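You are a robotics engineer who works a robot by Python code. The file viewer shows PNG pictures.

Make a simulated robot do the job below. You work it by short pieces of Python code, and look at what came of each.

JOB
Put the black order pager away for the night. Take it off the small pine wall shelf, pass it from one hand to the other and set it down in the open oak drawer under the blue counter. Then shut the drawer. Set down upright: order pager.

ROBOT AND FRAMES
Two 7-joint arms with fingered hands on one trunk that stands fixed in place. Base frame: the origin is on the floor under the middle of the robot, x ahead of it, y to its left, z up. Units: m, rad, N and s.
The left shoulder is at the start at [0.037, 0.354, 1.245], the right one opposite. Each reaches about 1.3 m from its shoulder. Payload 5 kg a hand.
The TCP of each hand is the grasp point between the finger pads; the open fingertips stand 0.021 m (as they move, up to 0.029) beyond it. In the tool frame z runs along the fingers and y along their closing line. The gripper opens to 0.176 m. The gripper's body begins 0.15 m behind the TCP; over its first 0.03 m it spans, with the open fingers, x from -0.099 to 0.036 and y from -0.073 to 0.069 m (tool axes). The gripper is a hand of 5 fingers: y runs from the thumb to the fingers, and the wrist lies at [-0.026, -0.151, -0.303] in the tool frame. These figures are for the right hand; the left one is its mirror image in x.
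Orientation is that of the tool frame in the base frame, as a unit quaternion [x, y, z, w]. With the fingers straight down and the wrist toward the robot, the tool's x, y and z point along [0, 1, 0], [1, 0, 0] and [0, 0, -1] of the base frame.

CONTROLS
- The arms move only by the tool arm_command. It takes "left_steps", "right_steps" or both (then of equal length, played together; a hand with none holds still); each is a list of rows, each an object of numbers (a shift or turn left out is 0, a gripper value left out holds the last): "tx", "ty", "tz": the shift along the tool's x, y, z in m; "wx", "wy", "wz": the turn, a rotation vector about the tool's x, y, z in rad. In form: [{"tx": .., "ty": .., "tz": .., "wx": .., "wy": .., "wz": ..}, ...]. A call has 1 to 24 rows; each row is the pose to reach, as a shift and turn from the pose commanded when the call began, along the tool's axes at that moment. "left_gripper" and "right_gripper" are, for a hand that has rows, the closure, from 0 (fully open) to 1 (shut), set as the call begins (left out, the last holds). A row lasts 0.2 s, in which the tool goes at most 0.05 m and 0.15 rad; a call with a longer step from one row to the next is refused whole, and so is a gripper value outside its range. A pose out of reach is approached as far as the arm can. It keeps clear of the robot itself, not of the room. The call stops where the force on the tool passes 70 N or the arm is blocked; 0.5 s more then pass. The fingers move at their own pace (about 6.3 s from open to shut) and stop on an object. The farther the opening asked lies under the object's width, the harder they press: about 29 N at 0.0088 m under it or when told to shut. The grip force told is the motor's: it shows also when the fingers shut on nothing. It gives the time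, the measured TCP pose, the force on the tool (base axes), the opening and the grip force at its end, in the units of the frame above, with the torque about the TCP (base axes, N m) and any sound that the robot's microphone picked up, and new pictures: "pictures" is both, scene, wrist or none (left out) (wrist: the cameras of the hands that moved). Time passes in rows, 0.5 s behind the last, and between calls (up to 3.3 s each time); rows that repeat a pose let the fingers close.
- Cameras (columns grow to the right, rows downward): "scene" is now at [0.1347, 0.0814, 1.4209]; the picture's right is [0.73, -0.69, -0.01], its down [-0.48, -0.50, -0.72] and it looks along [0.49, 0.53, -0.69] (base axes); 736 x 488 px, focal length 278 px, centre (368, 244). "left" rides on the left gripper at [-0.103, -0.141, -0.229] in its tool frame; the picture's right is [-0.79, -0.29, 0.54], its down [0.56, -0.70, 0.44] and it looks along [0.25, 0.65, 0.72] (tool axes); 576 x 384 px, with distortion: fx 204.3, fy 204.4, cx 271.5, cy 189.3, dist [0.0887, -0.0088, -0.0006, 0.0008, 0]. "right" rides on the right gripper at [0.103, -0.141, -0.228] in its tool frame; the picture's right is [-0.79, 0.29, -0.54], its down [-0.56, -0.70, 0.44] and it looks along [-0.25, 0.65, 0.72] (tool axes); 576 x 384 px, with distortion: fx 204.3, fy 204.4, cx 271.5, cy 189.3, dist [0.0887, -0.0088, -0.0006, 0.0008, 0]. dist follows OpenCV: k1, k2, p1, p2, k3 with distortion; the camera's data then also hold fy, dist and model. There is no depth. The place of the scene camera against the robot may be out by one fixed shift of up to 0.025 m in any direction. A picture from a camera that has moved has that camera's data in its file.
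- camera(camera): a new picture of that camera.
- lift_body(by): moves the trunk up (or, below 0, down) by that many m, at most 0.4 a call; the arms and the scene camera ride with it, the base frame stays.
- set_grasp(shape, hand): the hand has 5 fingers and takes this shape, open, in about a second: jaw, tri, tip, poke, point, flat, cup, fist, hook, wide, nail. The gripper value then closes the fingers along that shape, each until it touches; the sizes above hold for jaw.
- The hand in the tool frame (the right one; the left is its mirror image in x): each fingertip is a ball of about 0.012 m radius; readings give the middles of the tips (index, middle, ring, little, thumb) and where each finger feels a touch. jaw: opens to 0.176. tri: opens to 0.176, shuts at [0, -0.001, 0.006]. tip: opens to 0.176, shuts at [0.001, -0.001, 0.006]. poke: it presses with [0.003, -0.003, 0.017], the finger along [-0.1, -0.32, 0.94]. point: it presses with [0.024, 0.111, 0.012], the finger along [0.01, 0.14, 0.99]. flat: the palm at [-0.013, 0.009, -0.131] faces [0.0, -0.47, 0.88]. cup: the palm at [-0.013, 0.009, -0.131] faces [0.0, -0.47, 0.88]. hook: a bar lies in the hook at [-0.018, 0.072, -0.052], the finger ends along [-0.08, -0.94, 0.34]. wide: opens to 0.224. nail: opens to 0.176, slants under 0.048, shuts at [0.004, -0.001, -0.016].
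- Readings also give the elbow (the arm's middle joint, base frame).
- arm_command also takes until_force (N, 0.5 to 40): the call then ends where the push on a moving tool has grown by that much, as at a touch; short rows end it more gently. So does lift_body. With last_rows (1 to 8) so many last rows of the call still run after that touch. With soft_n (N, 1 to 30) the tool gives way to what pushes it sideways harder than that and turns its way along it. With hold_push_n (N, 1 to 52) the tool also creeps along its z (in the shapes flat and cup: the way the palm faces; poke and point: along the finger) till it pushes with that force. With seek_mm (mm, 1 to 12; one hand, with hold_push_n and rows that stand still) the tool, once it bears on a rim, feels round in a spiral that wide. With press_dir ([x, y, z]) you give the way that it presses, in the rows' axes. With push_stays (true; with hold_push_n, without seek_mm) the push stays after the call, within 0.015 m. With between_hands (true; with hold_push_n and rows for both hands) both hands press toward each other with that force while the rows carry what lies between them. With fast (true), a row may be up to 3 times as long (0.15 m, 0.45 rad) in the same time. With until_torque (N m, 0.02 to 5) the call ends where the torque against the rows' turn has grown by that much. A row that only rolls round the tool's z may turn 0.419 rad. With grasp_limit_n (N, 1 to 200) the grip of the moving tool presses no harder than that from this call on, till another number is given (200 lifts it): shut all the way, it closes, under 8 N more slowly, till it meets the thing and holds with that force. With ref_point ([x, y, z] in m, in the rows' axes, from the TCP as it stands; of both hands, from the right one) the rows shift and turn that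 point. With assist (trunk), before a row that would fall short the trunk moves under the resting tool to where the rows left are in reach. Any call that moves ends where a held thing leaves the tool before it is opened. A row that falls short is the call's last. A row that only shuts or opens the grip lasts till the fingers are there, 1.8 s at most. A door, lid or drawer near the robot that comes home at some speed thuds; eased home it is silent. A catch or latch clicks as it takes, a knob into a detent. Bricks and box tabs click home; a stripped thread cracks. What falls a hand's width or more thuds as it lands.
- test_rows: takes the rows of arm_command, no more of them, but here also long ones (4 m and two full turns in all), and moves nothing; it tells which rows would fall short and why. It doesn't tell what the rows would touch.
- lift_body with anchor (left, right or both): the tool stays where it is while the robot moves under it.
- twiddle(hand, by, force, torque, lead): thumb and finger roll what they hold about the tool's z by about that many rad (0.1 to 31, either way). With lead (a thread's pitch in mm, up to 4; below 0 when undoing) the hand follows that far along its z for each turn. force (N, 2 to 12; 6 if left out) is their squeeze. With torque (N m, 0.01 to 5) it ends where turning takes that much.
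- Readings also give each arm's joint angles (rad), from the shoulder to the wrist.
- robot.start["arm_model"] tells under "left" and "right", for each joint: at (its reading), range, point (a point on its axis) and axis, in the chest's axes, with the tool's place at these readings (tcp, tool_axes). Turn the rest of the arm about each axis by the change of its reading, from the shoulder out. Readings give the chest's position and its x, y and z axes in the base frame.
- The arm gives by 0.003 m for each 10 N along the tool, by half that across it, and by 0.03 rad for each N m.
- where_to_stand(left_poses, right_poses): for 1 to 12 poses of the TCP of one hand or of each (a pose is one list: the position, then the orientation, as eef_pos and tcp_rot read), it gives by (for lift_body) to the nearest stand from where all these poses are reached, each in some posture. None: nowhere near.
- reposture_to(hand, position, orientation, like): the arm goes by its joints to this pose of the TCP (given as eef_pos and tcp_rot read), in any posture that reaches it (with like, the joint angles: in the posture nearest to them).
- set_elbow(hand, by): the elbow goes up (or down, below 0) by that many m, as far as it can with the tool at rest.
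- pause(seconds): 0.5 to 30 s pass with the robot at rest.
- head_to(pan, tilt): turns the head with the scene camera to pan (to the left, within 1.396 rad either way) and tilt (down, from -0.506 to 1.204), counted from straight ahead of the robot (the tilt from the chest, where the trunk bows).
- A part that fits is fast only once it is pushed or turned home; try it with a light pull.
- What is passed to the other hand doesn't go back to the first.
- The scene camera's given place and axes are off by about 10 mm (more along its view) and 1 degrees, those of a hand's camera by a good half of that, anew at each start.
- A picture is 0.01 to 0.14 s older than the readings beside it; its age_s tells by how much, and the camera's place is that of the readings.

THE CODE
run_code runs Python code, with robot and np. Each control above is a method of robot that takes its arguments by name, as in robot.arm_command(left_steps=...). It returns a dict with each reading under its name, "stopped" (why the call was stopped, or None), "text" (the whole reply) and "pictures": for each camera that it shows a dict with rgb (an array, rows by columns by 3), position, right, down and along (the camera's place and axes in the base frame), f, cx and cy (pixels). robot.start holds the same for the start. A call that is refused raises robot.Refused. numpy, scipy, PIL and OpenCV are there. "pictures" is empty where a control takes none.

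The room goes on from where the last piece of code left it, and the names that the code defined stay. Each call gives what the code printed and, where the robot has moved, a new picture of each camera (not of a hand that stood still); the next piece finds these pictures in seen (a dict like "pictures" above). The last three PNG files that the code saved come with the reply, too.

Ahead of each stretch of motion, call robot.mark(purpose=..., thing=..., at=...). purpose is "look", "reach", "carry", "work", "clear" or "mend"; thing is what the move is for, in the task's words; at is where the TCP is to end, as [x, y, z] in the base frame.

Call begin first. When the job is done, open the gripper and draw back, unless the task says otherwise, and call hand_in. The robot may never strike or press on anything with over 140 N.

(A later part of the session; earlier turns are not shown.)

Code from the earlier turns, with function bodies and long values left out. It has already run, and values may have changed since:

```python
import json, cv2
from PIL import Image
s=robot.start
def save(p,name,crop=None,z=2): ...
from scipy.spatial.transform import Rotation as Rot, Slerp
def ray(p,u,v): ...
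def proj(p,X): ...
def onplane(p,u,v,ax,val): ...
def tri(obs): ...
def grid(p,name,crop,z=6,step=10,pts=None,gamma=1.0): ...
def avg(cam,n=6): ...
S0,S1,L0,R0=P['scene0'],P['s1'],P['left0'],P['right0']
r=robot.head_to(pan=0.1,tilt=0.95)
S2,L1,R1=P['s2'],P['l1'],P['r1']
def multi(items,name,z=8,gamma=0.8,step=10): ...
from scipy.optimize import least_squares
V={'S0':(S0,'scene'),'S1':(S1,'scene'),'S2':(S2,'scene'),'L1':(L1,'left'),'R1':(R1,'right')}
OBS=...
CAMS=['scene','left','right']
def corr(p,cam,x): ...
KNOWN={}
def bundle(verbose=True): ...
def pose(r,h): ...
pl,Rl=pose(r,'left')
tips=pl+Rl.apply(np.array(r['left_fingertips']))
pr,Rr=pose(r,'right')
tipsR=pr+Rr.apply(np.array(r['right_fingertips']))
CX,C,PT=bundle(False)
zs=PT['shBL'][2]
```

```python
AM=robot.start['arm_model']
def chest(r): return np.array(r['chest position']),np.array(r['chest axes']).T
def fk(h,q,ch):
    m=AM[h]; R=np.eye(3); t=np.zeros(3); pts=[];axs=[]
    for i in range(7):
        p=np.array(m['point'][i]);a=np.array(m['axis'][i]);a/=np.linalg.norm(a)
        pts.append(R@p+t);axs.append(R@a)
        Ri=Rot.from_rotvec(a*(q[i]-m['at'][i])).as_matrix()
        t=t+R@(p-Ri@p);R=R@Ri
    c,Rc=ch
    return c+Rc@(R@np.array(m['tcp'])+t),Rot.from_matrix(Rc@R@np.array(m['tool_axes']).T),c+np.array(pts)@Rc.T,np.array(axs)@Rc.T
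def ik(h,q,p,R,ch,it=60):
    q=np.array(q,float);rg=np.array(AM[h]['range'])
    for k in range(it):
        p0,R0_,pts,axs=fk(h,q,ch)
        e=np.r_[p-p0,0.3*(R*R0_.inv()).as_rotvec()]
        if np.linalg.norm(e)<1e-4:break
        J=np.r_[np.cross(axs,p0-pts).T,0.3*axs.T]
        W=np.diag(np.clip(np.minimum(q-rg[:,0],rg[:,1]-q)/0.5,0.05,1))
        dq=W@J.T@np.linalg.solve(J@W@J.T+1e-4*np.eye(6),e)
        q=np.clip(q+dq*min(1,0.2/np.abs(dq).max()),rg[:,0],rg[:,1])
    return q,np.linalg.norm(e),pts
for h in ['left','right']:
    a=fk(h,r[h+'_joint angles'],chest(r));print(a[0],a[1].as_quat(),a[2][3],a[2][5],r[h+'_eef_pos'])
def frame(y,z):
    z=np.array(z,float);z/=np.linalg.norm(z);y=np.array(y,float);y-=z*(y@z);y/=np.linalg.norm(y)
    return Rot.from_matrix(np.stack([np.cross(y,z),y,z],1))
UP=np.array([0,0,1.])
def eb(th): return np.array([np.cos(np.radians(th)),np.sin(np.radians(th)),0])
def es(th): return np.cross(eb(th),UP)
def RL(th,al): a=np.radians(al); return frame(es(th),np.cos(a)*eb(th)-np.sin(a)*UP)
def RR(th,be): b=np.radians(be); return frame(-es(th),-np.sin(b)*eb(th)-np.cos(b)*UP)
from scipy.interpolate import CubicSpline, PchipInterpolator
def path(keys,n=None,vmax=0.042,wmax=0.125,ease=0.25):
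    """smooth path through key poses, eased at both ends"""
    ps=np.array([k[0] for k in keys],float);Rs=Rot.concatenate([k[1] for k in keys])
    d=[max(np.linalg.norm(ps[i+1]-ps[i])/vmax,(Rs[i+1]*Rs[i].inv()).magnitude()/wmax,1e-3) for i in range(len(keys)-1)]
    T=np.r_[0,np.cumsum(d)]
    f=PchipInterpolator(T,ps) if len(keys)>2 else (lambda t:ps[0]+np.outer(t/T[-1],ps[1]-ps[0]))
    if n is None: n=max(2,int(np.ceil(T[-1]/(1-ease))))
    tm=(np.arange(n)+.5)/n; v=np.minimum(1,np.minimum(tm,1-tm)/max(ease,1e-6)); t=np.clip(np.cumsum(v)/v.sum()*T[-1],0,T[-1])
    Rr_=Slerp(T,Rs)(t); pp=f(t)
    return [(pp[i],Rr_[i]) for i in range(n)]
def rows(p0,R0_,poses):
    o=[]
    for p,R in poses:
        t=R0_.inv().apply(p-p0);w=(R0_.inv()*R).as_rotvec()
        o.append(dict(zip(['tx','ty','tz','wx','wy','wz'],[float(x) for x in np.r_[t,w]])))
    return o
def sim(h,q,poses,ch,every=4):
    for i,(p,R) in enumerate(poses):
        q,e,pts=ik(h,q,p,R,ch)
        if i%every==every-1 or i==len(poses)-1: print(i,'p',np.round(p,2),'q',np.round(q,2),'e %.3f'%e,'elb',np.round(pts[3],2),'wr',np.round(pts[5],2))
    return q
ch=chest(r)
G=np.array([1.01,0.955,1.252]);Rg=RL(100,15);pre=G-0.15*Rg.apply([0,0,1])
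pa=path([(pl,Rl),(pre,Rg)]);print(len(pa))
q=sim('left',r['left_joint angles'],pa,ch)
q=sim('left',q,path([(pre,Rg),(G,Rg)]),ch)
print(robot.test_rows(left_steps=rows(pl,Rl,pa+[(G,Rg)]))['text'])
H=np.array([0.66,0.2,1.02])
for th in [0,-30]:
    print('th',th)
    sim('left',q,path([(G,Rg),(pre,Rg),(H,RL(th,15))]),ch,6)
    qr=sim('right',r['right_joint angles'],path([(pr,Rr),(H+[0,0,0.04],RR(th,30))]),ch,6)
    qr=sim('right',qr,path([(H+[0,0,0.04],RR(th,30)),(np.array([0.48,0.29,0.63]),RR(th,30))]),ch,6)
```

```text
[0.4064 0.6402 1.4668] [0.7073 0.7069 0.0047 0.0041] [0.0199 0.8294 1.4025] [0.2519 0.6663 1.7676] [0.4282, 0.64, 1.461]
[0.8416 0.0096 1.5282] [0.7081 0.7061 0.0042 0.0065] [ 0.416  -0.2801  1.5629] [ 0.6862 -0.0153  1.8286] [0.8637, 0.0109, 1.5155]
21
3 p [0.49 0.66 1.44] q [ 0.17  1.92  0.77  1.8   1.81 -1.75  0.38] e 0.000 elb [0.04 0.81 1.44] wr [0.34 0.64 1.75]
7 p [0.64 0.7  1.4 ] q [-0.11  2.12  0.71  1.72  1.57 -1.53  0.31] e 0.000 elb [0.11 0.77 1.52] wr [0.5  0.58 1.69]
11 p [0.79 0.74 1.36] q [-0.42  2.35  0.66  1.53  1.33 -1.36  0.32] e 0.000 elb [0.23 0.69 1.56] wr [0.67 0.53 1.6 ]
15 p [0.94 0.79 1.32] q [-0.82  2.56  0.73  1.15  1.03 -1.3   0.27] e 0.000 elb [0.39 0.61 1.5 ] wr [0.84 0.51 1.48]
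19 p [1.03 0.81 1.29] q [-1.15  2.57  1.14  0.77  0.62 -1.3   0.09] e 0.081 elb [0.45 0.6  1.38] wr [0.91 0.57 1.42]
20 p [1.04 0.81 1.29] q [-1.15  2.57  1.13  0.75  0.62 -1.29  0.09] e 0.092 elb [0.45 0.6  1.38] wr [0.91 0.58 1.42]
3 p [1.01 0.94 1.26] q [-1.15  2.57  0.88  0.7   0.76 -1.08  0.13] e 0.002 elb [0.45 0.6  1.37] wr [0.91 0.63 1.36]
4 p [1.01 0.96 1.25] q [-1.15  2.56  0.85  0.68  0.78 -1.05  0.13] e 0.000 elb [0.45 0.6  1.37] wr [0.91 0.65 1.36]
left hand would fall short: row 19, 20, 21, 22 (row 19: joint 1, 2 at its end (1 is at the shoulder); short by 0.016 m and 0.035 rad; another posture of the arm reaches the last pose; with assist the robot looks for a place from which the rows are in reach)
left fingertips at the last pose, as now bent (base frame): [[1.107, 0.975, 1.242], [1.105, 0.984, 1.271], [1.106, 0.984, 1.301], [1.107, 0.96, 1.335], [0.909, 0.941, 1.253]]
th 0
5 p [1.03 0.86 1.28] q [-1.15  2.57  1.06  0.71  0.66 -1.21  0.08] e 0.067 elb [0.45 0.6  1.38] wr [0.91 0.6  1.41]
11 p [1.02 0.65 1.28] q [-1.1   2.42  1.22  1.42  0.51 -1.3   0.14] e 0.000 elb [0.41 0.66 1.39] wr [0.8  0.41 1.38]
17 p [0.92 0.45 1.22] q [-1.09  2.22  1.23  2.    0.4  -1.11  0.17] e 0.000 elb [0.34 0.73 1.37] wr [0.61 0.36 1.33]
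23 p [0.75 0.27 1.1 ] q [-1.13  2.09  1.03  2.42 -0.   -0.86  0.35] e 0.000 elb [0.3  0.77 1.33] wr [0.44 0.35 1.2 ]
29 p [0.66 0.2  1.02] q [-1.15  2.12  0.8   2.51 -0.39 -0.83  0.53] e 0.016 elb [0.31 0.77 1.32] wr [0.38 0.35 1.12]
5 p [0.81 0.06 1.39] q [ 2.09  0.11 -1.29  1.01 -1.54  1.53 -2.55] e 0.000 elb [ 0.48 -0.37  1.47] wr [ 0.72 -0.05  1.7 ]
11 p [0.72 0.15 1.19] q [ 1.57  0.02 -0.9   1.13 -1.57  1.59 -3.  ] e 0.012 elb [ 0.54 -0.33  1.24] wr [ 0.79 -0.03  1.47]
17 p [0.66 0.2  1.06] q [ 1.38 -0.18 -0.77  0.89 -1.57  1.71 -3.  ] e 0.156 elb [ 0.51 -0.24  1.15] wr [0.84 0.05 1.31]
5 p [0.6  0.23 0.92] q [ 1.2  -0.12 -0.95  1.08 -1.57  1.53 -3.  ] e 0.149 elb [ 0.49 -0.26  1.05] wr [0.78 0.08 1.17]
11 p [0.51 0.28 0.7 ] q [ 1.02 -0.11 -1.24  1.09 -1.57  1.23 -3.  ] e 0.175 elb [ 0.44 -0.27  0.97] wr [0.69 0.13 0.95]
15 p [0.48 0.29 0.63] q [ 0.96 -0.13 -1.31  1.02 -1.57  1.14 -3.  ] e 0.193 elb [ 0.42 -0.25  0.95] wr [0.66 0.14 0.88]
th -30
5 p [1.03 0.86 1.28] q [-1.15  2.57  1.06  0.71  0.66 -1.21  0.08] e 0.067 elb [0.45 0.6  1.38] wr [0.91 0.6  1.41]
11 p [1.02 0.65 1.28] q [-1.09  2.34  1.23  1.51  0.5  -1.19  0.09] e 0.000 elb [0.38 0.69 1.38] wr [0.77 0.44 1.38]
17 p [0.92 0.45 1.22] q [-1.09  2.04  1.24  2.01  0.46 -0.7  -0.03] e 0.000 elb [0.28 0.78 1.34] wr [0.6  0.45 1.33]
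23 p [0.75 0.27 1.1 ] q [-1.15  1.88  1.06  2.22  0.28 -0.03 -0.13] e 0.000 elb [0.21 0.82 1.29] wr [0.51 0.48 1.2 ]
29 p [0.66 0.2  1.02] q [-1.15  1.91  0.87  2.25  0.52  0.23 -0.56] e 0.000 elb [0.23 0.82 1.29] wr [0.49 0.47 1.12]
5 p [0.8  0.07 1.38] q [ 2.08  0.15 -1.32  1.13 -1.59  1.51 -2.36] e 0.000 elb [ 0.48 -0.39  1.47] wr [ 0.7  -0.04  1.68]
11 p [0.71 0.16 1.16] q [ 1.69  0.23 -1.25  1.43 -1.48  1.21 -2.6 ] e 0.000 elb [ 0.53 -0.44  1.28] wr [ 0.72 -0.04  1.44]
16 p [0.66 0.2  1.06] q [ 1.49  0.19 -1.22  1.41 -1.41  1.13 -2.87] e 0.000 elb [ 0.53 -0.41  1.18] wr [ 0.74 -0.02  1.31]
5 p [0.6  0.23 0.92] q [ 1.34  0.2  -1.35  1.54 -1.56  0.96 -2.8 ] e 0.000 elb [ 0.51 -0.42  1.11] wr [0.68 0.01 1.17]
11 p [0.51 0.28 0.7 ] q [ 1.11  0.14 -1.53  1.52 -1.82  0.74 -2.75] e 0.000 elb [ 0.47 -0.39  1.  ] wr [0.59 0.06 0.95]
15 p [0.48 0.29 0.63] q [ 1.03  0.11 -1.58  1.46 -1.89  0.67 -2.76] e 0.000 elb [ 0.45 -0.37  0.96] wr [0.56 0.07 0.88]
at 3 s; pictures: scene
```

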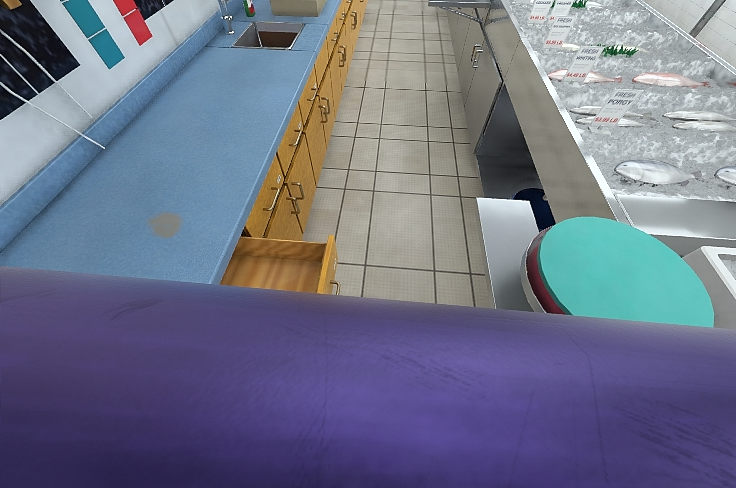

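```python
def chest(r):
    A=Rot.from_rotvec([0,0.0145,0]).as_matrix()
    return A@np.array(r['chest position']),A@np.array(r['chest axes']).T
ch=chest(r)
print(fk('left',r['left_joint angles'],ch)[0],fk('right',r['right_joint angles'],ch)[0])
def family(h,p,R,ch,n=150,seed=0):
    rg=np.array(AM[h]['range']);rs=np.random.RandomState(seed);out=[]
    for k in range(n):
        q,e,pts=ik(h,rg[:,0]+rs.rand(7)*(rg[:,1]-rg[:,0]),p,R,ch,80)
        if e<1e-3 and all(np.abs(q-o[0]).max()>0.25 for o in out): out.append((q,pts))
    return out
q0=np.array(r['left_joint angles'])
fam=family('left',pre,Rg,ch,120)
rg=np.array(AM['left']['range'])
for q,pts in sorted(fam,key=lambda a:np.linalg.norm(a[0]-q0))[:16]:
    dev=0;ym=0
    for t in np.linspace(0,1,21):
        p,R,pp,_=fk('left',q0+(q-q0)*t,ch); d=(pre-pl)/np.linalg.norm(pre-pl); v=p-pl; dev=max(dev,np.linalg.norm(v-d*(v@d))); ym=max(ym,p[1])
    print(np.round(q,2),'d %.2f'%np.linalg.norm(q-q0),'marg %.2f'%np.minimum(q-rg[:,0],rg[:,1]-q).min(),'elb',np.round(pts[3],2),'dev %.2f ymax %.2f'%(dev,ym))
grid(S1,'a.png',(0,0,420,220),3,20)
```

```text
[0.4276 0.6402 1.4607] [0.8637 0.0096 1.5158]
[ 2.03 -0.18  2.12  0.84  2.82 -0.56 -0.03] d 3.53 marg 0.04 elb [0.52 0.3  1.41] dev 0.63 ymax 1.22
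[ 1.58  0.5  -0.92  0.84 -0.19 -1.41 -0.29] d 3.53 marg 0.60 elb [0.51 0.57 1.23] dev 0.34 ymax 0.98
[ 2.15 -0.07  2.52  0.84  2.23 -0.66  0.22] d 3.53 marg 0.04 elb [0.51 0.34 1.46] dev 0.69 ymax 1.24
[ 1.7   0.55 -1.26  0.84  0.06 -1.42 -0.16] d 3.56 marg 0.59 elb [0.5  0.59 1.28] dev 0.33 ymax 0.94
[ 1.47  0.39 -0.52  0.84 -0.51 -1.35 -0.44] d 3.61 marg 0.65 elb [0.52 0.53 1.19] dev 0.37 ymax 1.04
[ 1.85  0.57 -1.65  0.84  0.34 -1.39 -0.02] d 3.71 marg 0.62 elb [0.49 0.59 1.33] dev 0.33 ymax 0.88
[ 1.42  0.23 -0.11  0.84 -0.86 -1.24 -0.59] d 3.84 marg 0.63 elb [0.54 0.46 1.17] dev 0.41 ymax 1.10
[ 1.42  0.09  0.22  0.84 -1.15 -1.11 -0.67] d 4.10 marg 0.49 elb [0.55 0.41 1.17] dev 0.46 ymax 1.15
[ 1.49 -0.06  0.61  0.84  1.63  0.94  2.42] d 4.21 marg 0.34 elb [0.55 0.34 1.19] dev 0.54 ymax 1.22
[ 2.13  0.45 -2.42  0.84  0.91 -1.22  0.22] d 4.23 marg 0.14 elb [0.48 0.55 1.43] dev 0.43 ymax 0.81
[1.44 0.04 0.35 0.84 1.87 1.06 2.44] d 4.26 marg 0.44 elb [0.55 0.38 1.17] dev 0.50 ymax 1.18
[ 1.66 -0.2   1.14  0.84  1.08  0.71  2.49] d 4.30 marg 0.20 elb [0.55 0.29 1.26] dev 0.62 ymax 1.30
[1.42 0.15 0.06 0.84 2.13 1.18 2.51] d 4.36 marg 0.50 elb [0.54 0.43 1.16] dev 0.48 ymax 1.15
[ 1.79 -0.23  1.49  0.84  0.65  0.6   2.64] d 4.51 marg 0.17 elb [0.54 0.27 1.31] dev 0.68 ymax 1.36
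[ 1.52 -0.1   0.72  0.84 -1.61 -0.89 -0.72] d 4.58 marg 0.30 elb [0.55 0.33 1.2 ] dev 0.55 ymax 1.24
[ 1.47  0.39 -0.53  0.84  2.64  1.36  2.71] d 4.70 marg 0.22 elb [0.52 0.53 1.19] dev 0.42 ymax 1.08
at 3 s; pictures: a.png
```

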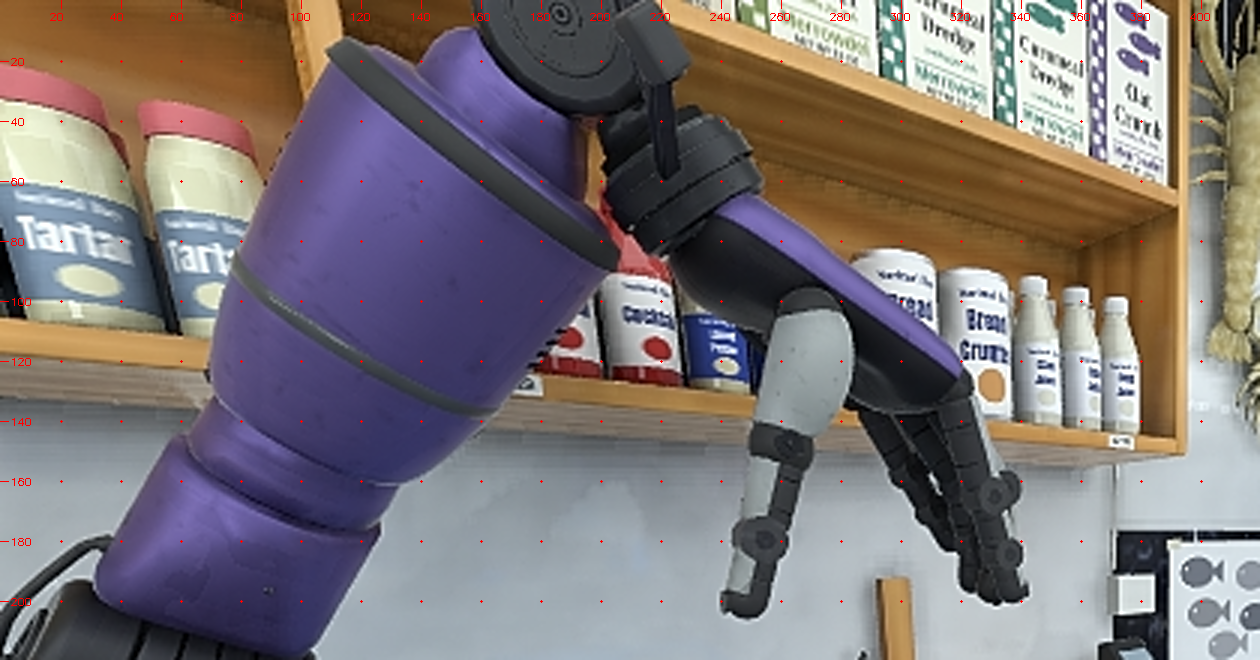

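```python
def handpts(h,p,R):
    sx=1 if h=='right' else -1
    L=np.array([[0.011,0.1,0.006],[-0.075,0.098,-0.032],[0,-0.102,0.004],[-0.09,0,-0.15],[0.103,-0.141,-0.229],[-0.026,-0.151,-0.303]])*[sx,1,1]
    return p+R.apply(L)
def jpath(q0,q1,h='left',n=17):
    a=[fk(h,q0+(q1-q0)*t,ch) for t in np.linspace(0,1,n)]
    ps=np.array([x[0] for x in a]);d=ps[-1]-ps[0];L=np.linalg.norm(d);d/=L
    v=ps-ps[0];dev=np.linalg.norm(v-np.outer(np.clip(v@d,0,L),d),axis=1).max()
    return dev,min(ps[0,2],ps[-1,2])-ps[:,2].min(),max(handpts(h,x[0],x[1])[:,1].max() for x in a),np.linalg.norm(np.diff(ps,axis=0),axis=1).sum(),sum((a[i+1][1]*a[i][1].inv()).magnitude() for i in range(n-1)),a
from scipy.optimize import minimize
def cost(q):
    dev,sink,ym,L,W,a=jpath(q0,q,n=11)
    p,R=a[-1][:2]
    return L+np.linalg.norm(pre-p)*1.1+0.2*(W+(Rg*R.inv()).magnitude()*1.1)+200*(max(0,dev-0.14)**2+max(0,sink-0.02)**2+max(0,ym-0.79)**2)+20*max(0,q[1]-1.15)**2+20*max(0,-2.1-q[2])**2
for qi in [[1.7,0.9,-1.4,1.5,0.3,-1.5,0],[1.9,1.1,-1.6,1.6,1.0,-1.6,0.2],[1.0,1.1,0,1.6,1.5,-1.6,0.2]]:
    o=minimize(cost,qi,method='SLSQP',bounds=[(a+0.15,b-0.15) for a,b in rg],options={'maxiter':60})
    dev,sink,ym,L,W,a=jpath(q0,o.x)
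    print(np.round(o.x,2),o.fun,'dev %.2f sink %.2f ym %.2f L %.2f W %.2f'%(dev,sink,ym,L,W),a[-1][0],'z',a[-1][1].apply([0,0,1]),'y',a[-1][1].apply([0,1,0]),'elb',a[-1][2][3])
    print(np.round([x[0] for x in a[::2]],2).tolist())
    sim('left',o.x,path([a[-1][:2],(pre,Rg)]),ch,6)
```

```text
[ 0.54  1.15  0.56  2.27  0.96 -1.72 -0.11] 1.109139549216022 dev 0.03 sink 0.00 ym 0.79 L 0.26 W 0.75 [0.5905 0.7467 1.3144] z [ 0.4485  0.4981 -0.7421] y [ 0.8935 -0.2315  0.3847] elb [0.1635 0.819  1.0932]
[[0.43, 0.64, 1.46], [0.45, 0.67, 1.43], [0.47, 0.7, 1.4], [0.49, 0.72, 1.38], [0.51, 0.73, 1.36], [0.53, 0.74, 1.34], [0.56, 0.75, 1.33], [0.57, 0.75, 1.32], [0.59, 0.75, 1.31]]
5 p [0.75 0.77 1.31] q [ 1.19  1.14 -0.43  2.    0.53 -1.69 -0.1 ] e 0.000 elb [0.27 0.8  1.17] wr [0.53 0.58 1.48]
11 p [0.99 0.81 1.29] q [ 1.52  0.64 -0.89  1.15 -0.07 -1.53 -0.29] e 0.000 elb [0.47 0.63 1.21] wr [0.87 0.51 1.41]
14 p [1.04 0.81 1.29] q [ 1.59  0.51 -0.96  0.84 -0.16 -1.41 -0.27] e 0.000 elb [0.51 0.57 1.24] wr [0.94 0.5  1.39]
[ 2.66  1.16 -2.1   2.2   1.21 -1.65  0.51] 1.2612592517278653 dev 0.10 sink 0.02 ym 0.80 L 0.42 W 0.94 [0.6402 0.5982 1.2532] z [ 0.0624  0.6369 -0.7684] y [ 0.9929 -0.1175 -0.0167] elb [0.1911 0.8001 1.427 ]
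[[0.43, 0.64, 1.46], [0.44, 0.68, 1.4], [0.47, 0.7, 1.34], [0.51, 0.69, 1.29], [0.55, 0.65, 1.26], [0.59, 0.62, 1.24], [0.62, 0.59, 1.23], [0.64, 0.58, 1.24], [0.64, 0.6, 1.25]]
5 p [0.79 0.68 1.27] q [ 2.51  0.95 -2.21  1.85  1.   -1.55  0.42] e 0.000 elb [0.28 0.74 1.47] wr [0.64 0.45 1.48]
11 p [0.99 0.79 1.29] q [ 2.19  0.58 -2.28  1.09  0.82 -1.34  0.25] e 0.000 elb [0.44 0.61 1.44] wr [0.89 0.49 1.41]
14 p [1.04 0.81 1.29] q [ 2.09  0.48 -2.29  0.84  0.81 -1.26  0.19] e 0.000 elb [0.48 0.56 1.41] wr [0.94 0.5  1.39]
[ 0.54  1.15  0.56  2.27  0.96 -1.72 -0.11] 1.109141203996518 dev 0.03 sink 0.00 ym 0.79 L 0.26 W 0.75 [0.5909 0.7471 1.3141] z [ 0.4488  0.5004 -0.7404] y [ 0.8934 -0.2331  0.3841] elb [0.1631 0.819  1.093 ]
[[0.43, 0.64, 1.46], [0.45, 0.67, 1.43], [0.47, 0.7, 1.4], [0.49, 0.72, 1.38], [0.51, 0.73, 1.36], [0.54, 0.74, 1.34], [0.56, 0.75, 1.33], [0.57, 0.75, 1.32], [0.59, 0.75, 1.31]]
5 p [0.75 0.77 1.31] q [ 1.19  1.14 -0.43  2.    0.53 -1.69 -0.1 ] e 0.000 elb [0.27 0.8  1.17] wr [0.53 0.58 1.48]
11 p [0.99 0.81 1.29] q [ 1.52  0.64 -0.89  1.15 -0.07 -1.53 -0.29] e 0.000 elb [0.47 0.63 1.21] wr [0.87 0.51 1.41]
14 p [1.04 0.81 1.29] q [ 1.59  0.51 -0.96  0.84 -0.16 -1.41 -0.27] e 0.000 elb [0.51 0.57 1.24] wr [0.94 0.5  1.39]
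at 3 s; pictures: none, as the robot has not moved
```

```python
def cost2(q):
    dev,sink,ym,L,W,a=jpath(q0,q,n=11)
    p,R=a[-1][:2]
    return L+np.linalg.norm(pre-p)*1.1+0.2*(W+(Rg*R.inv()).magnitude()*1.1)+300*(max(0,dev-0.1)**2+max(0,sink-0.02)**2+max(0,ym-0.775)**2+max(0,1.17-a[-1][2][3][2])**2+max(0,1.3-p[2])**2)+20*max(0,q[1]-1.15)**2
o=minimize(cost2,[1.15,1.15,-0.35,2.1,0.75,-1.7,0],method='SLSQP',bounds=[(a+0.2,b-0.2) for a,b in rg],options={'maxiter':60})
qv=o.x;dev,sink,ym,L,W,a=jpath(q0,qv);pv,Rv=a[-1][:2]
print(np.round(qv,2),dev,sink,ym,L,W,pv,Rv.as_matrix().T)
print(np.round([x[0] for x in a[::2]],2).tolist());print(np.round([x[2][3] for x in a[::2]],2).tolist())
robot.mark(purpose='look',thing='order pager',at=s['left_eef_pos'])
r=robot.head_to(pan=0.5,tilt=0.55)
S3=avg('scene');V['S3']=(S3,'scene');print({k:v for k,v in S3.items() if k!='rgb'})
save(S3,'a.png',None,2)
```

```text
[ 1.04  1.17  0.51  2.16  1.28 -1.81 -0.1 ] 0.05616743064563259 0.02337272530020096 0.7768428996641037 0.16629809183130048 0.8785965918698676 [0.5169 0.6975 1.4846] [[ 0.0745  0.8887  0.4524]
 [ 0.7238 -0.3602  0.5885]
 [ 0.6859  0.2836 -0.6701]]
[[0.43, 0.64, 1.46], [0.43, 0.67, 1.45], [0.44, 0.69, 1.44], [0.45, 0.7, 1.44], [0.46, 0.71, 1.44], [0.47, 0.71, 1.44], [0.49, 0.71, 1.45], [0.5, 0.71, 1.46], [0.52, 0.7, 1.48]]
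[[0.04, 0.83, 1.4], [0.04, 0.84, 1.36], [0.05, 0.85, 1.32], [0.06, 0.85, 1.29], [0.09, 0.85, 1.25], [0.11, 0.85, 1.22], [0.14, 0.84, 1.2], [0.18, 0.83, 1.18], [0.22, 0.82, 1.17]]
{'position': array([0.1669, 0.0596, 1.4451]), 'right': array([ 0.4789, -0.8779, -0.0067]), 'down': array([-0.4704, -0.2502, -0.8462]), 'along': array([ 0.7412,  0.4084, -0.5328]), 'f': 278.1, 'cx': 368.0, 'cy': 244.0, 'age_s': 0.047}
at 4 s; pictures: scene, a.png
```

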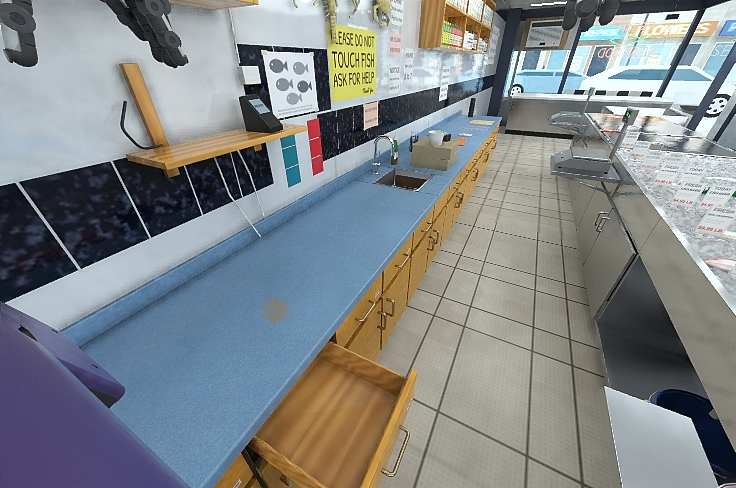

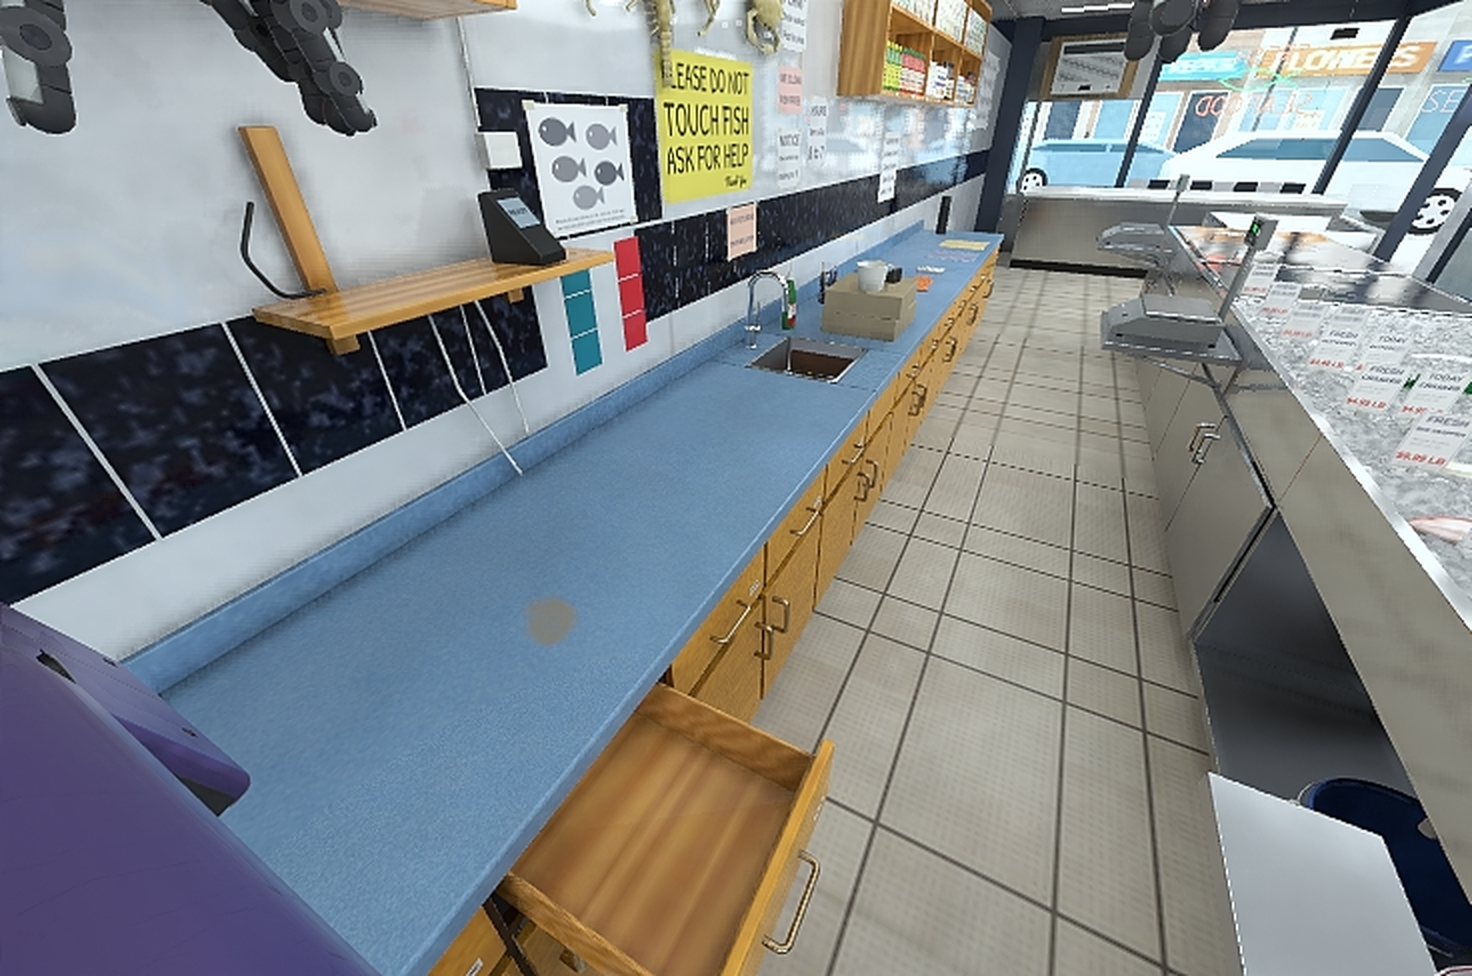

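```python
qa=np.array([0.54,1.15,0.56,2.27,0.96,-1.72,-0.11]);_,Ra,_,_=fk('left',qa,ch)
qv,e,pts=ik('left',qa,np.array([0.63,0.72,1.34]),Ra,ch)
dev,sink,ym,L,W,a=jpath(q0,qv);pv,Rv=a[-1][:2]
print(np.round(qv,2),dev,sink,ym,pts[3])
assert ym<0.8 and qv[1]<1.3
def show(r,hs=('left','right')):
    print('t',r.get('time'),'stopped',r['stopped'])
    for k,v in r.items():
        if any(k.startswith(h) for h in hs): print(' ',k,v)
    for k,v in r.items():
        if not k.startswith(('left','right')) and k not in ('text','pictures','time','stopped','head pan, tilt','chest axes'): print(' ',k,v)
robot.mark(purpose='reach',thing='order pager',at=[float(x) for x in G])
r=robot.set_grasp(shape='tri',hand='left')
r=robot.reposture_to(hand='left',position=[float(x) for x in pv],orientation=[float(x) for x in Rv.as_quat()],like=[float(x) for x in qv])
show(r,['left'])
```

```text
[ 0.71  1.3   0.28  2.22  0.99 -1.62  0.04] 0.05193560768178754 0.0021015407070907877 0.7921165487187932 [0.156  0.838  1.1642]
t 8.8 stopped None
  left_eef_pos [0.63, 0.7206, 1.3408]
  left_tcp_rot [0.699, 0.62, 0.355, -0.042]
  left_wrist_force [-0.3, -0.2, -1.0]
  left_torque [0.0, 0.0, -0.02]
  left_opening 0.174
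  left_grip_force 0.1
  left_shape tri
  left_fingertips [[-0.0146, 0.1001, 0.0061], [0.0158, 0.1, 0.0074], [0.0426, -0.0127, -0.097], [0.0635, -0.0134, -0.1079], [-0.0001, -0.1013, 0.0043]]
  left_joint angles [0.916, 1.847, -0.26, 2.217, 1.18, -1.107, 0.311]
  left_elbow [-0.0344, 0.8352, 1.3553]
  trunk travel left (down, up) [-0.404, 0.397]
  chest position [0.0343, 0.0006, 1.2457]
at 9 s; pictures: scene, left
```

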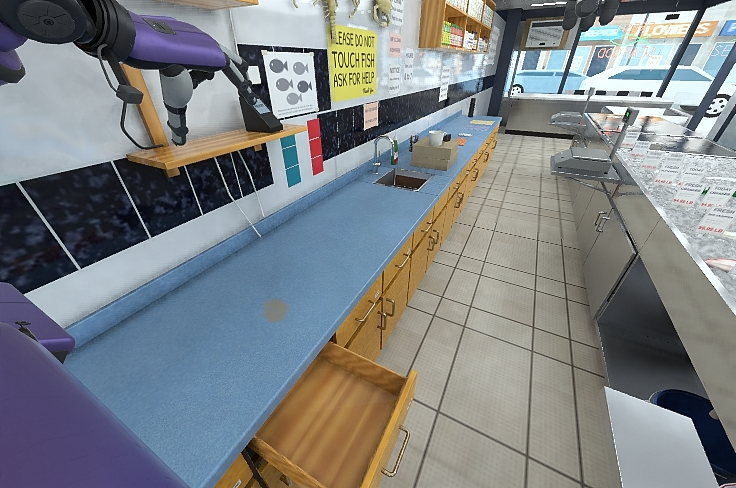

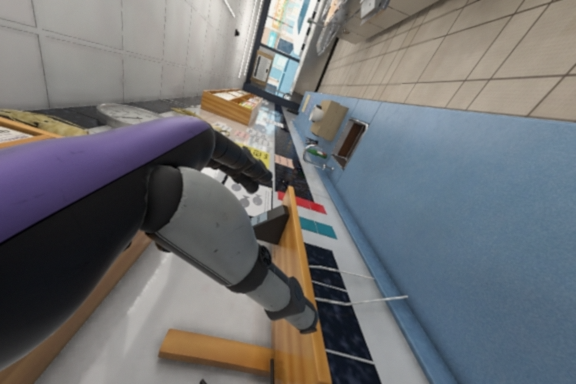

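```python
pl,Rl=pose(r,'left');q0=np.array(r['left_joint angles'])
L2=avg('left');V['L2']=(L2,'left')
pa=path([(pl,Rl),(pre,Rg)])
print(robot.test_rows(left_steps=rows(pl,Rl,pa+[(G,Rg)]))['text'])
# null-space walk
def nullwalk(h,q,ch,sg,n=14,st=0.15):
    p,R,_,_=fk(h,q,ch);prev=None;q=np.array(q,float)
    for k in range(n):
        p0,R0_,pts,axs=fk(h,q,ch);J=np.r_[np.cross(axs,p0-pts).T,0.3*axs.T];v=np.linalg.svd(J)[2][-1]
        if prev is None: v*=sg*np.sign(v[1])
        elif v@prev<0: v=-v
        prev=v;q,e,pts=ik(h,q+st*v,p,R,ch);print(np.round(q,2),'%.3f'%e,np.round(pts[3],3))
nullwalk('left',q0,ch,-1)
grid(L2,'a.png',(240,175,340,265),11,5,gamma=0.7)
```

```text
every row is in reach
left fingertips at the last pose, as now bent (base frame): [[1.109, 0.972, 1.236], [1.108, 0.981, 1.266], [1.012, 0.87, 1.319], [1.012, 0.864, 1.342], [0.911, 0.94, 1.251]]
[ 1.    1.78 -0.3   2.22  1.16 -1.18  0.28] 0.000 [0.004 0.845 1.328]
[ 1.1   1.72 -0.37  2.22  1.15 -1.23  0.25] 0.000 [0.019 0.85  1.307]
[ 1.21  1.69 -0.45  2.22  1.13 -1.27  0.23] 0.000 [0.029 0.852 1.293]
[ 1.32  1.67 -0.55  2.22  1.13 -1.29  0.22] 0.000 [0.037 0.853 1.284]
[ 1.43  1.65 -0.65  2.22  1.12 -1.31  0.21] 0.000 [0.042 0.854 1.278]
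[ 1.54  1.64 -0.75  2.22  1.12 -1.32  0.21] 0.000 [0.046 0.854 1.273]
[ 1.65  1.64 -0.85  2.22  1.11 -1.33  0.2 ] 0.000 [0.049 0.854 1.269]
[ 1.76  1.63 -0.95  2.22  1.11 -1.34  0.2 ] 0.000 [0.052 0.855 1.266]
[ 1.87  1.63 -1.06  2.22  1.11 -1.35  0.19] 0.000 [0.055 0.855 1.263]
[ 1.97  1.62 -1.16  2.22  1.11 -1.36  0.19] 0.000 [0.057 0.855 1.261]
[ 2.08  1.62 -1.26  2.22  1.1  -1.36  0.19] 0.000 [0.058 0.855 1.259]
[ 2.19  1.62 -1.37  2.22  1.1  -1.37  0.19] 0.000 [0.06  0.855 1.257]
[ 2.3   1.62 -1.47  2.22  1.1  -1.37  0.18] 0.000 [0.062 0.855 1.255]
[ 2.4   1.62 -1.58  2.22  1.1  -1.38  0.18] 0.000 [0.064 0.855 1.253]
at 9 s; pictures: scene, a.png
```

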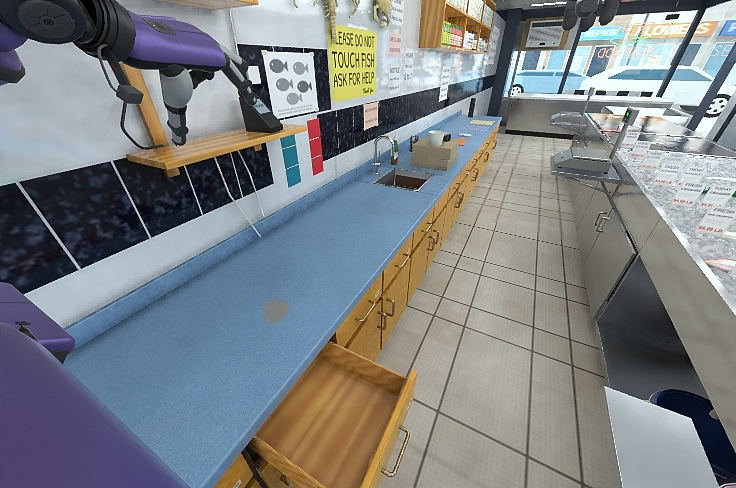

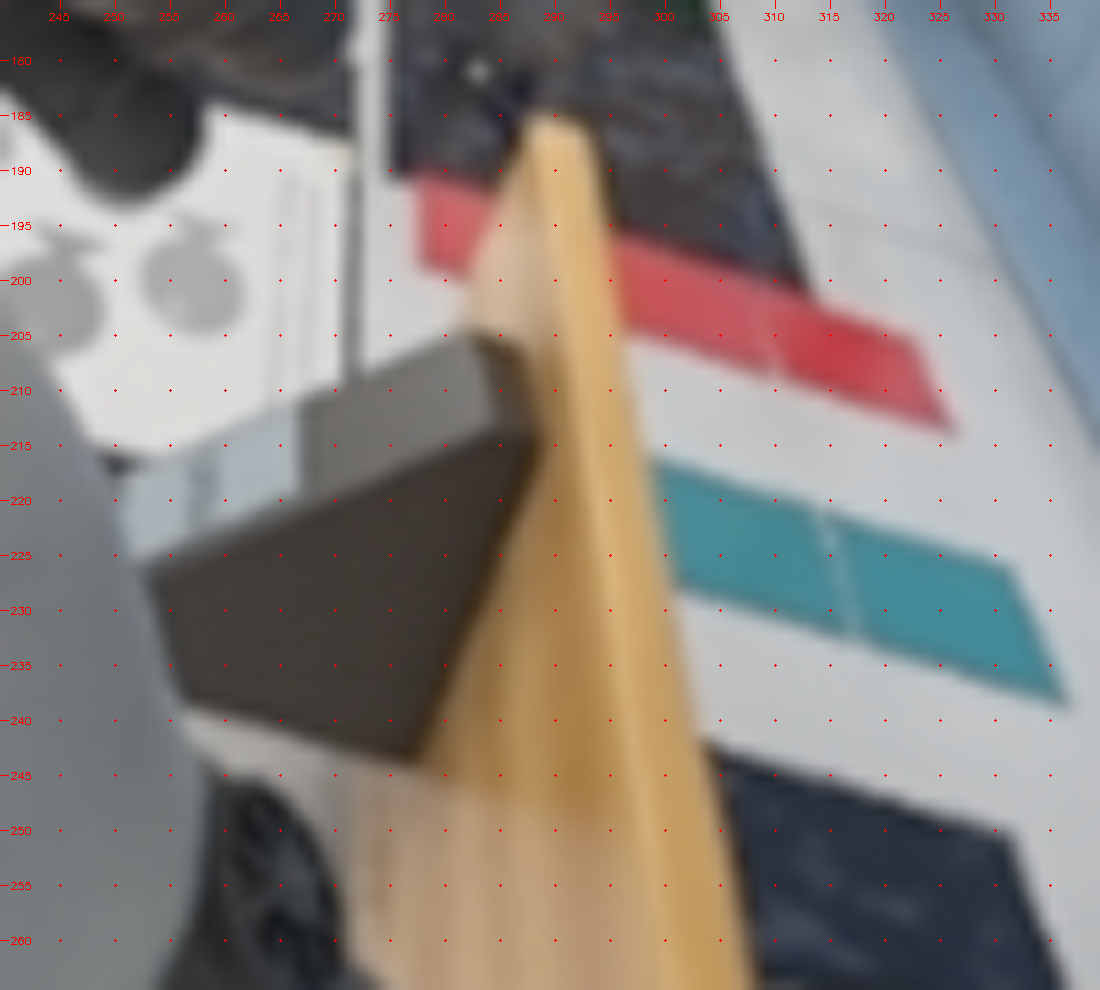

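```python
OBS['pgFL']={'S0':(376.8,46.3),'S1':(387.2,243.2),'L2':(289,214.5)}
OBS['pgBL']={'S0':(351.2,42.8),'S1':(365.7,240.3),'L2':(277.3,244.3)}
OBS['pgFR']={'S0':(389.3,43),'S1':(396.5,240.7),'L2':(286.8,205.7)}
OBS['shFR']={'S0':(415,40.3),'S1':(418,238.6),'L2':(287.8,184.5)}
OBS['tealBL']['L2']=(337,239.3);OBS['tealBR']['L2']=(331.7,226);OBS['redBL']['L2']=(326.7,214.3);OBS['redBR']['L2']=(322.7,205.2)
OBS['cord']['L2']=(407.5,296.5)
CX,C,PT=bundle(False);print(CX.reshape(-1,3))
for n in ['pgFL','pgBL','pgFR','shFR','shBL','tealBL','tealBR','redBL','redBR','cord','stain','dfo']: print(n,PT[n],{v:tuple(np.round(proj(C[v],PT[n])[0]-uv,1).tolist()) for v,uv in OBS[n].items()})
for th in [-30,-45,-60]:
    print(th,robot.test_rows(left_steps=rows(pl,Rl,pa+[(G,Rg),(pre+[0,0,.03],Rg),(np.array([0.88,0.5,1.2]),RL(40,15)),(H,RL(th,15))]))['text'].split('\n')[0])
```

```text
[[-0.011   0.0061  0.0041]
 [ 0.013   0.0033 -0.0044]
 [-0.0011 -0.0094 -0.0071]
 [ 0.0007  0.0064  0.0087]
 [-0.0003  0.0102 -0.0101]
 [-0.0037  0.0024 -0.0078]
 [-0.0164 -0.0108 -0.0029]]
pgFL [0.9665 0.8909 1.2273] {'S0': (0.3, -0.4), 'S1': (-0.2, 0.3), 'L2': (0.1, 0.2)}
pgBL [0.9391 0.9968 1.2293] {'S0': (0.1, -0.3), 'S1': (0.2, 0.1), 'L2': (0.2, 0.2)}
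pgFR [1.0398 0.9018 1.2265] {'S0': (-0.2, -0.1), 'S1': (0.3, 0.1), 'L2': (-0.0, 0.0)}
shFR [1.1459 0.8666 1.227 ] {'S0': (0.1, -0.2), 'S1': (0.0, -0.2), 'L2': (0.5, 0.2)}
shBL [0.5534 1.068  1.2226] {'S0': (-0.2, 0.1), 'S1': (0.3, -0.1), 'L1': (0.0, 0.1)}
tealBL [1.188  1.0738 0.897 ] {'S1': (-0.1, 0.3), 'S2': (-0.0, -0.1), 'L2': (-0.1, -0.1)}
tealBR [1.2824 1.0679 0.8987] {'S1': (0.0, -0.7), 'S2': (0.0, 0.2), 'L2': (0.2, 0.0)}
redBL [1.3944 1.0695 0.8984] {'S1': (0.0, 0.1), 'S2': (-0.1, 0.1), 'L2': (-0.1, -0.1)}
redBR [1.4944 1.0695 0.8978] {'S1': (-0.4, -0.2), 'S2': (0.2, -0.0), 'L2': (0.1, -0.0)}
cord [0.9023 1.0201 0.7568] {'S1': (0.1, 0.0), 'S2': (-0.0, -0.2), 'L1': (-0.5, 0.2), 'L2': (0.3, -0.1)}
stain [0.5955 0.6386 0.7405] {'S0': (-0.4, -0.2), 'S2': (0.2, 0.0), 'L1': (0.0, -0.0)}
dfo [0.6528 0.1435 0.6735] {'S0': (0.6, 0.3), 'S2': (0.7, -0.4), 'L1': (-1.2, 0.3), 'R1': (-0.5, 0.2)}
-30 every row is in reach
-45 every row is in reach
-60 every row is in reach
at 9 s; pictures: scene
```

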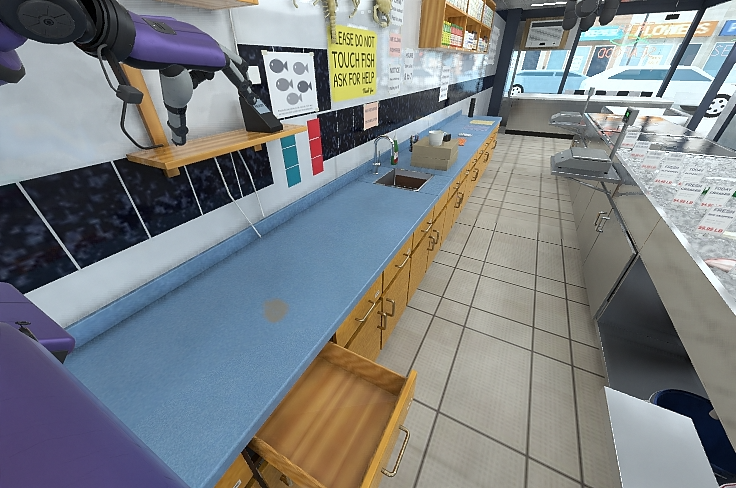

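```python
G=np.array([0.993,0.938,1.259]);Rg=RL(102,15);pre=G-0.14*Rg.apply([0,0,1])
pa=path([(pl,Rl),(pre,Rg)])
t=robot.test_rows(left_steps=rows(pl,Rl,pa+[(G,Rg)]))['text'];print(len(pa),t)
assert t.startswith('every')
robot.mark(purpose='reach',thing='order pager',at=[float(x) for x in G])
r=robot.arm_command(left_steps=rows(pl,Rl,pa),left_gripper=0.3)
show(r,['left'])
L3=avg('left');V['L3']=(L3,'left');save(L3,'a.png',None,2)
```

```text
13 every row is in reach
left fingertips at the last pose, as now bent (base frame): [[1.091, 0.959, 1.243], [1.089, 0.967, 1.273], [0.998, 0.853, 1.326], [0.998, 0.848, 1.349], [0.894, 0.919, 1.258]]
t 13.1 stopped None
  left_eef_pos [1.0213, 0.8056, 1.296]
  left_tcp_rot [0.501, 0.616, 0.383, -0.472]
  left_wrist_force [-0.6, 0.6, 0.0]
  left_torque [-0.07, -0.03, -0.07]
  left_opening 0.1231
  left_grip_force 0.2
  left_shape tri
  left_fingertips [[-0.0151, 0.0737, 0.0068], [0.0159, 0.0731, 0.0076], [0.044, -0.0124, -0.0969], [0.0631, -0.0143, -0.1077], [-0.0007, -0.0756, 0.005]]
  left_joint angles [1.627, 0.524, -1.052, 0.864, -0.098, -1.473, -0.234]
  left_elbow [0.4873, 0.5744, 1.2559]
  left joints allow a turn about the tool's z of [0.349, -1.047]
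  trunk travel left (down, up) [-0.404, 0.397]
  chest position [0.0354, 0.001, 1.2446]
at 13 s; pictures: scene, left, a.png
```

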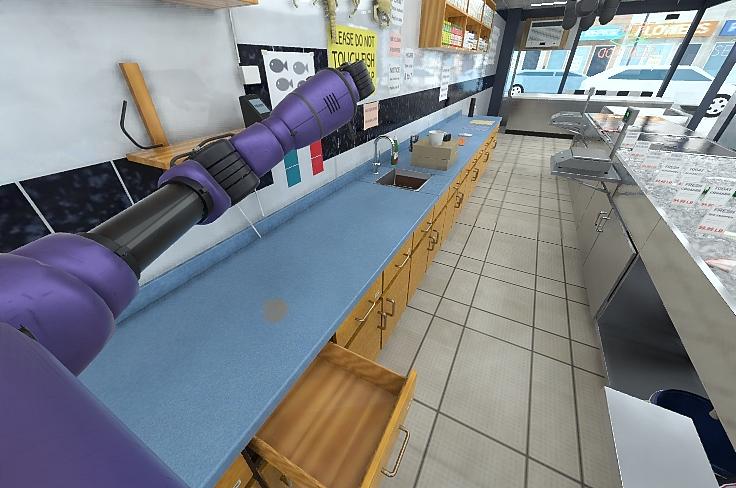

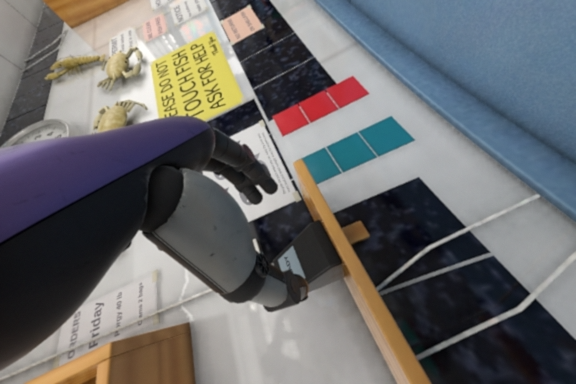

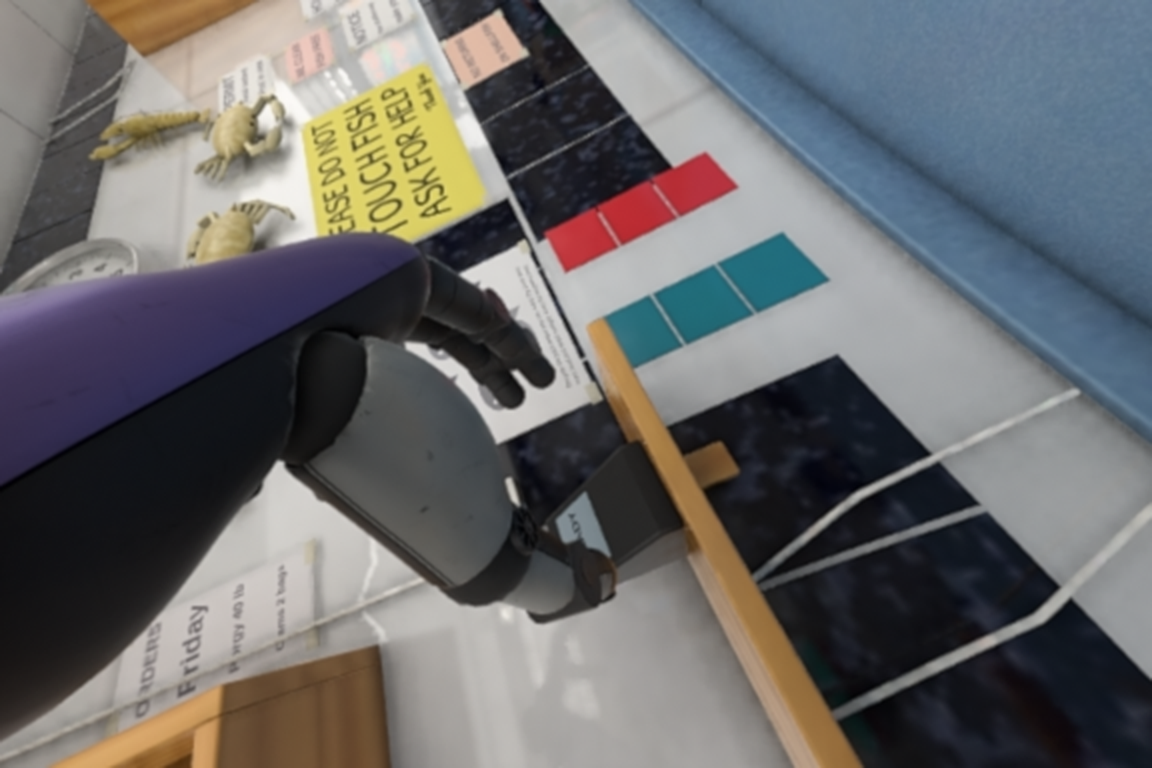

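```python
def wedge(W,D,Hh,hf,dt):
    # pager frame: x side (e_s), y toward the back (e_b), z up; origin: middle of front bottom edge
    prof=[(0,0),(D,0),(D,Hh),(D-dt,Hh),(0,hf)]
    return np.array([[sx*W/2,y,z] for sx in(-1,1) for y,z in prof])
EDG=[(i,(i+1)%5) for i in range(5)]+[(5+i,5+(i+1)%5) for i in range(5)]+[(i,i+5) for i in range(5)]
def overlay(p,c,name,crop,z,segs,gamma=0.55,step=5):
    grid(p,name,crop,z,step,gamma=gamma); im=np.array(Image.open(name))
    for a,b in segs:
        uv=proj(c,np.linspace(a,b,6)); cv2.polylines(im,[np.int32((uv-crop[:2]+.5)*z)],False,(0,255,0),1)
    Image.fromarray(im).save(name)
grid(L3,'a.png',(260,205,360,305),11,5,gamma=0.5)
grid(L3,'b.png',(265,65,425,190),7,10,gamma=0.8)
grid(S3,'c.png',(230,85,315,145),14,5,gamma=0.6)
```

```text
at 13 s; pictures: a.png, b.png, c.png
```

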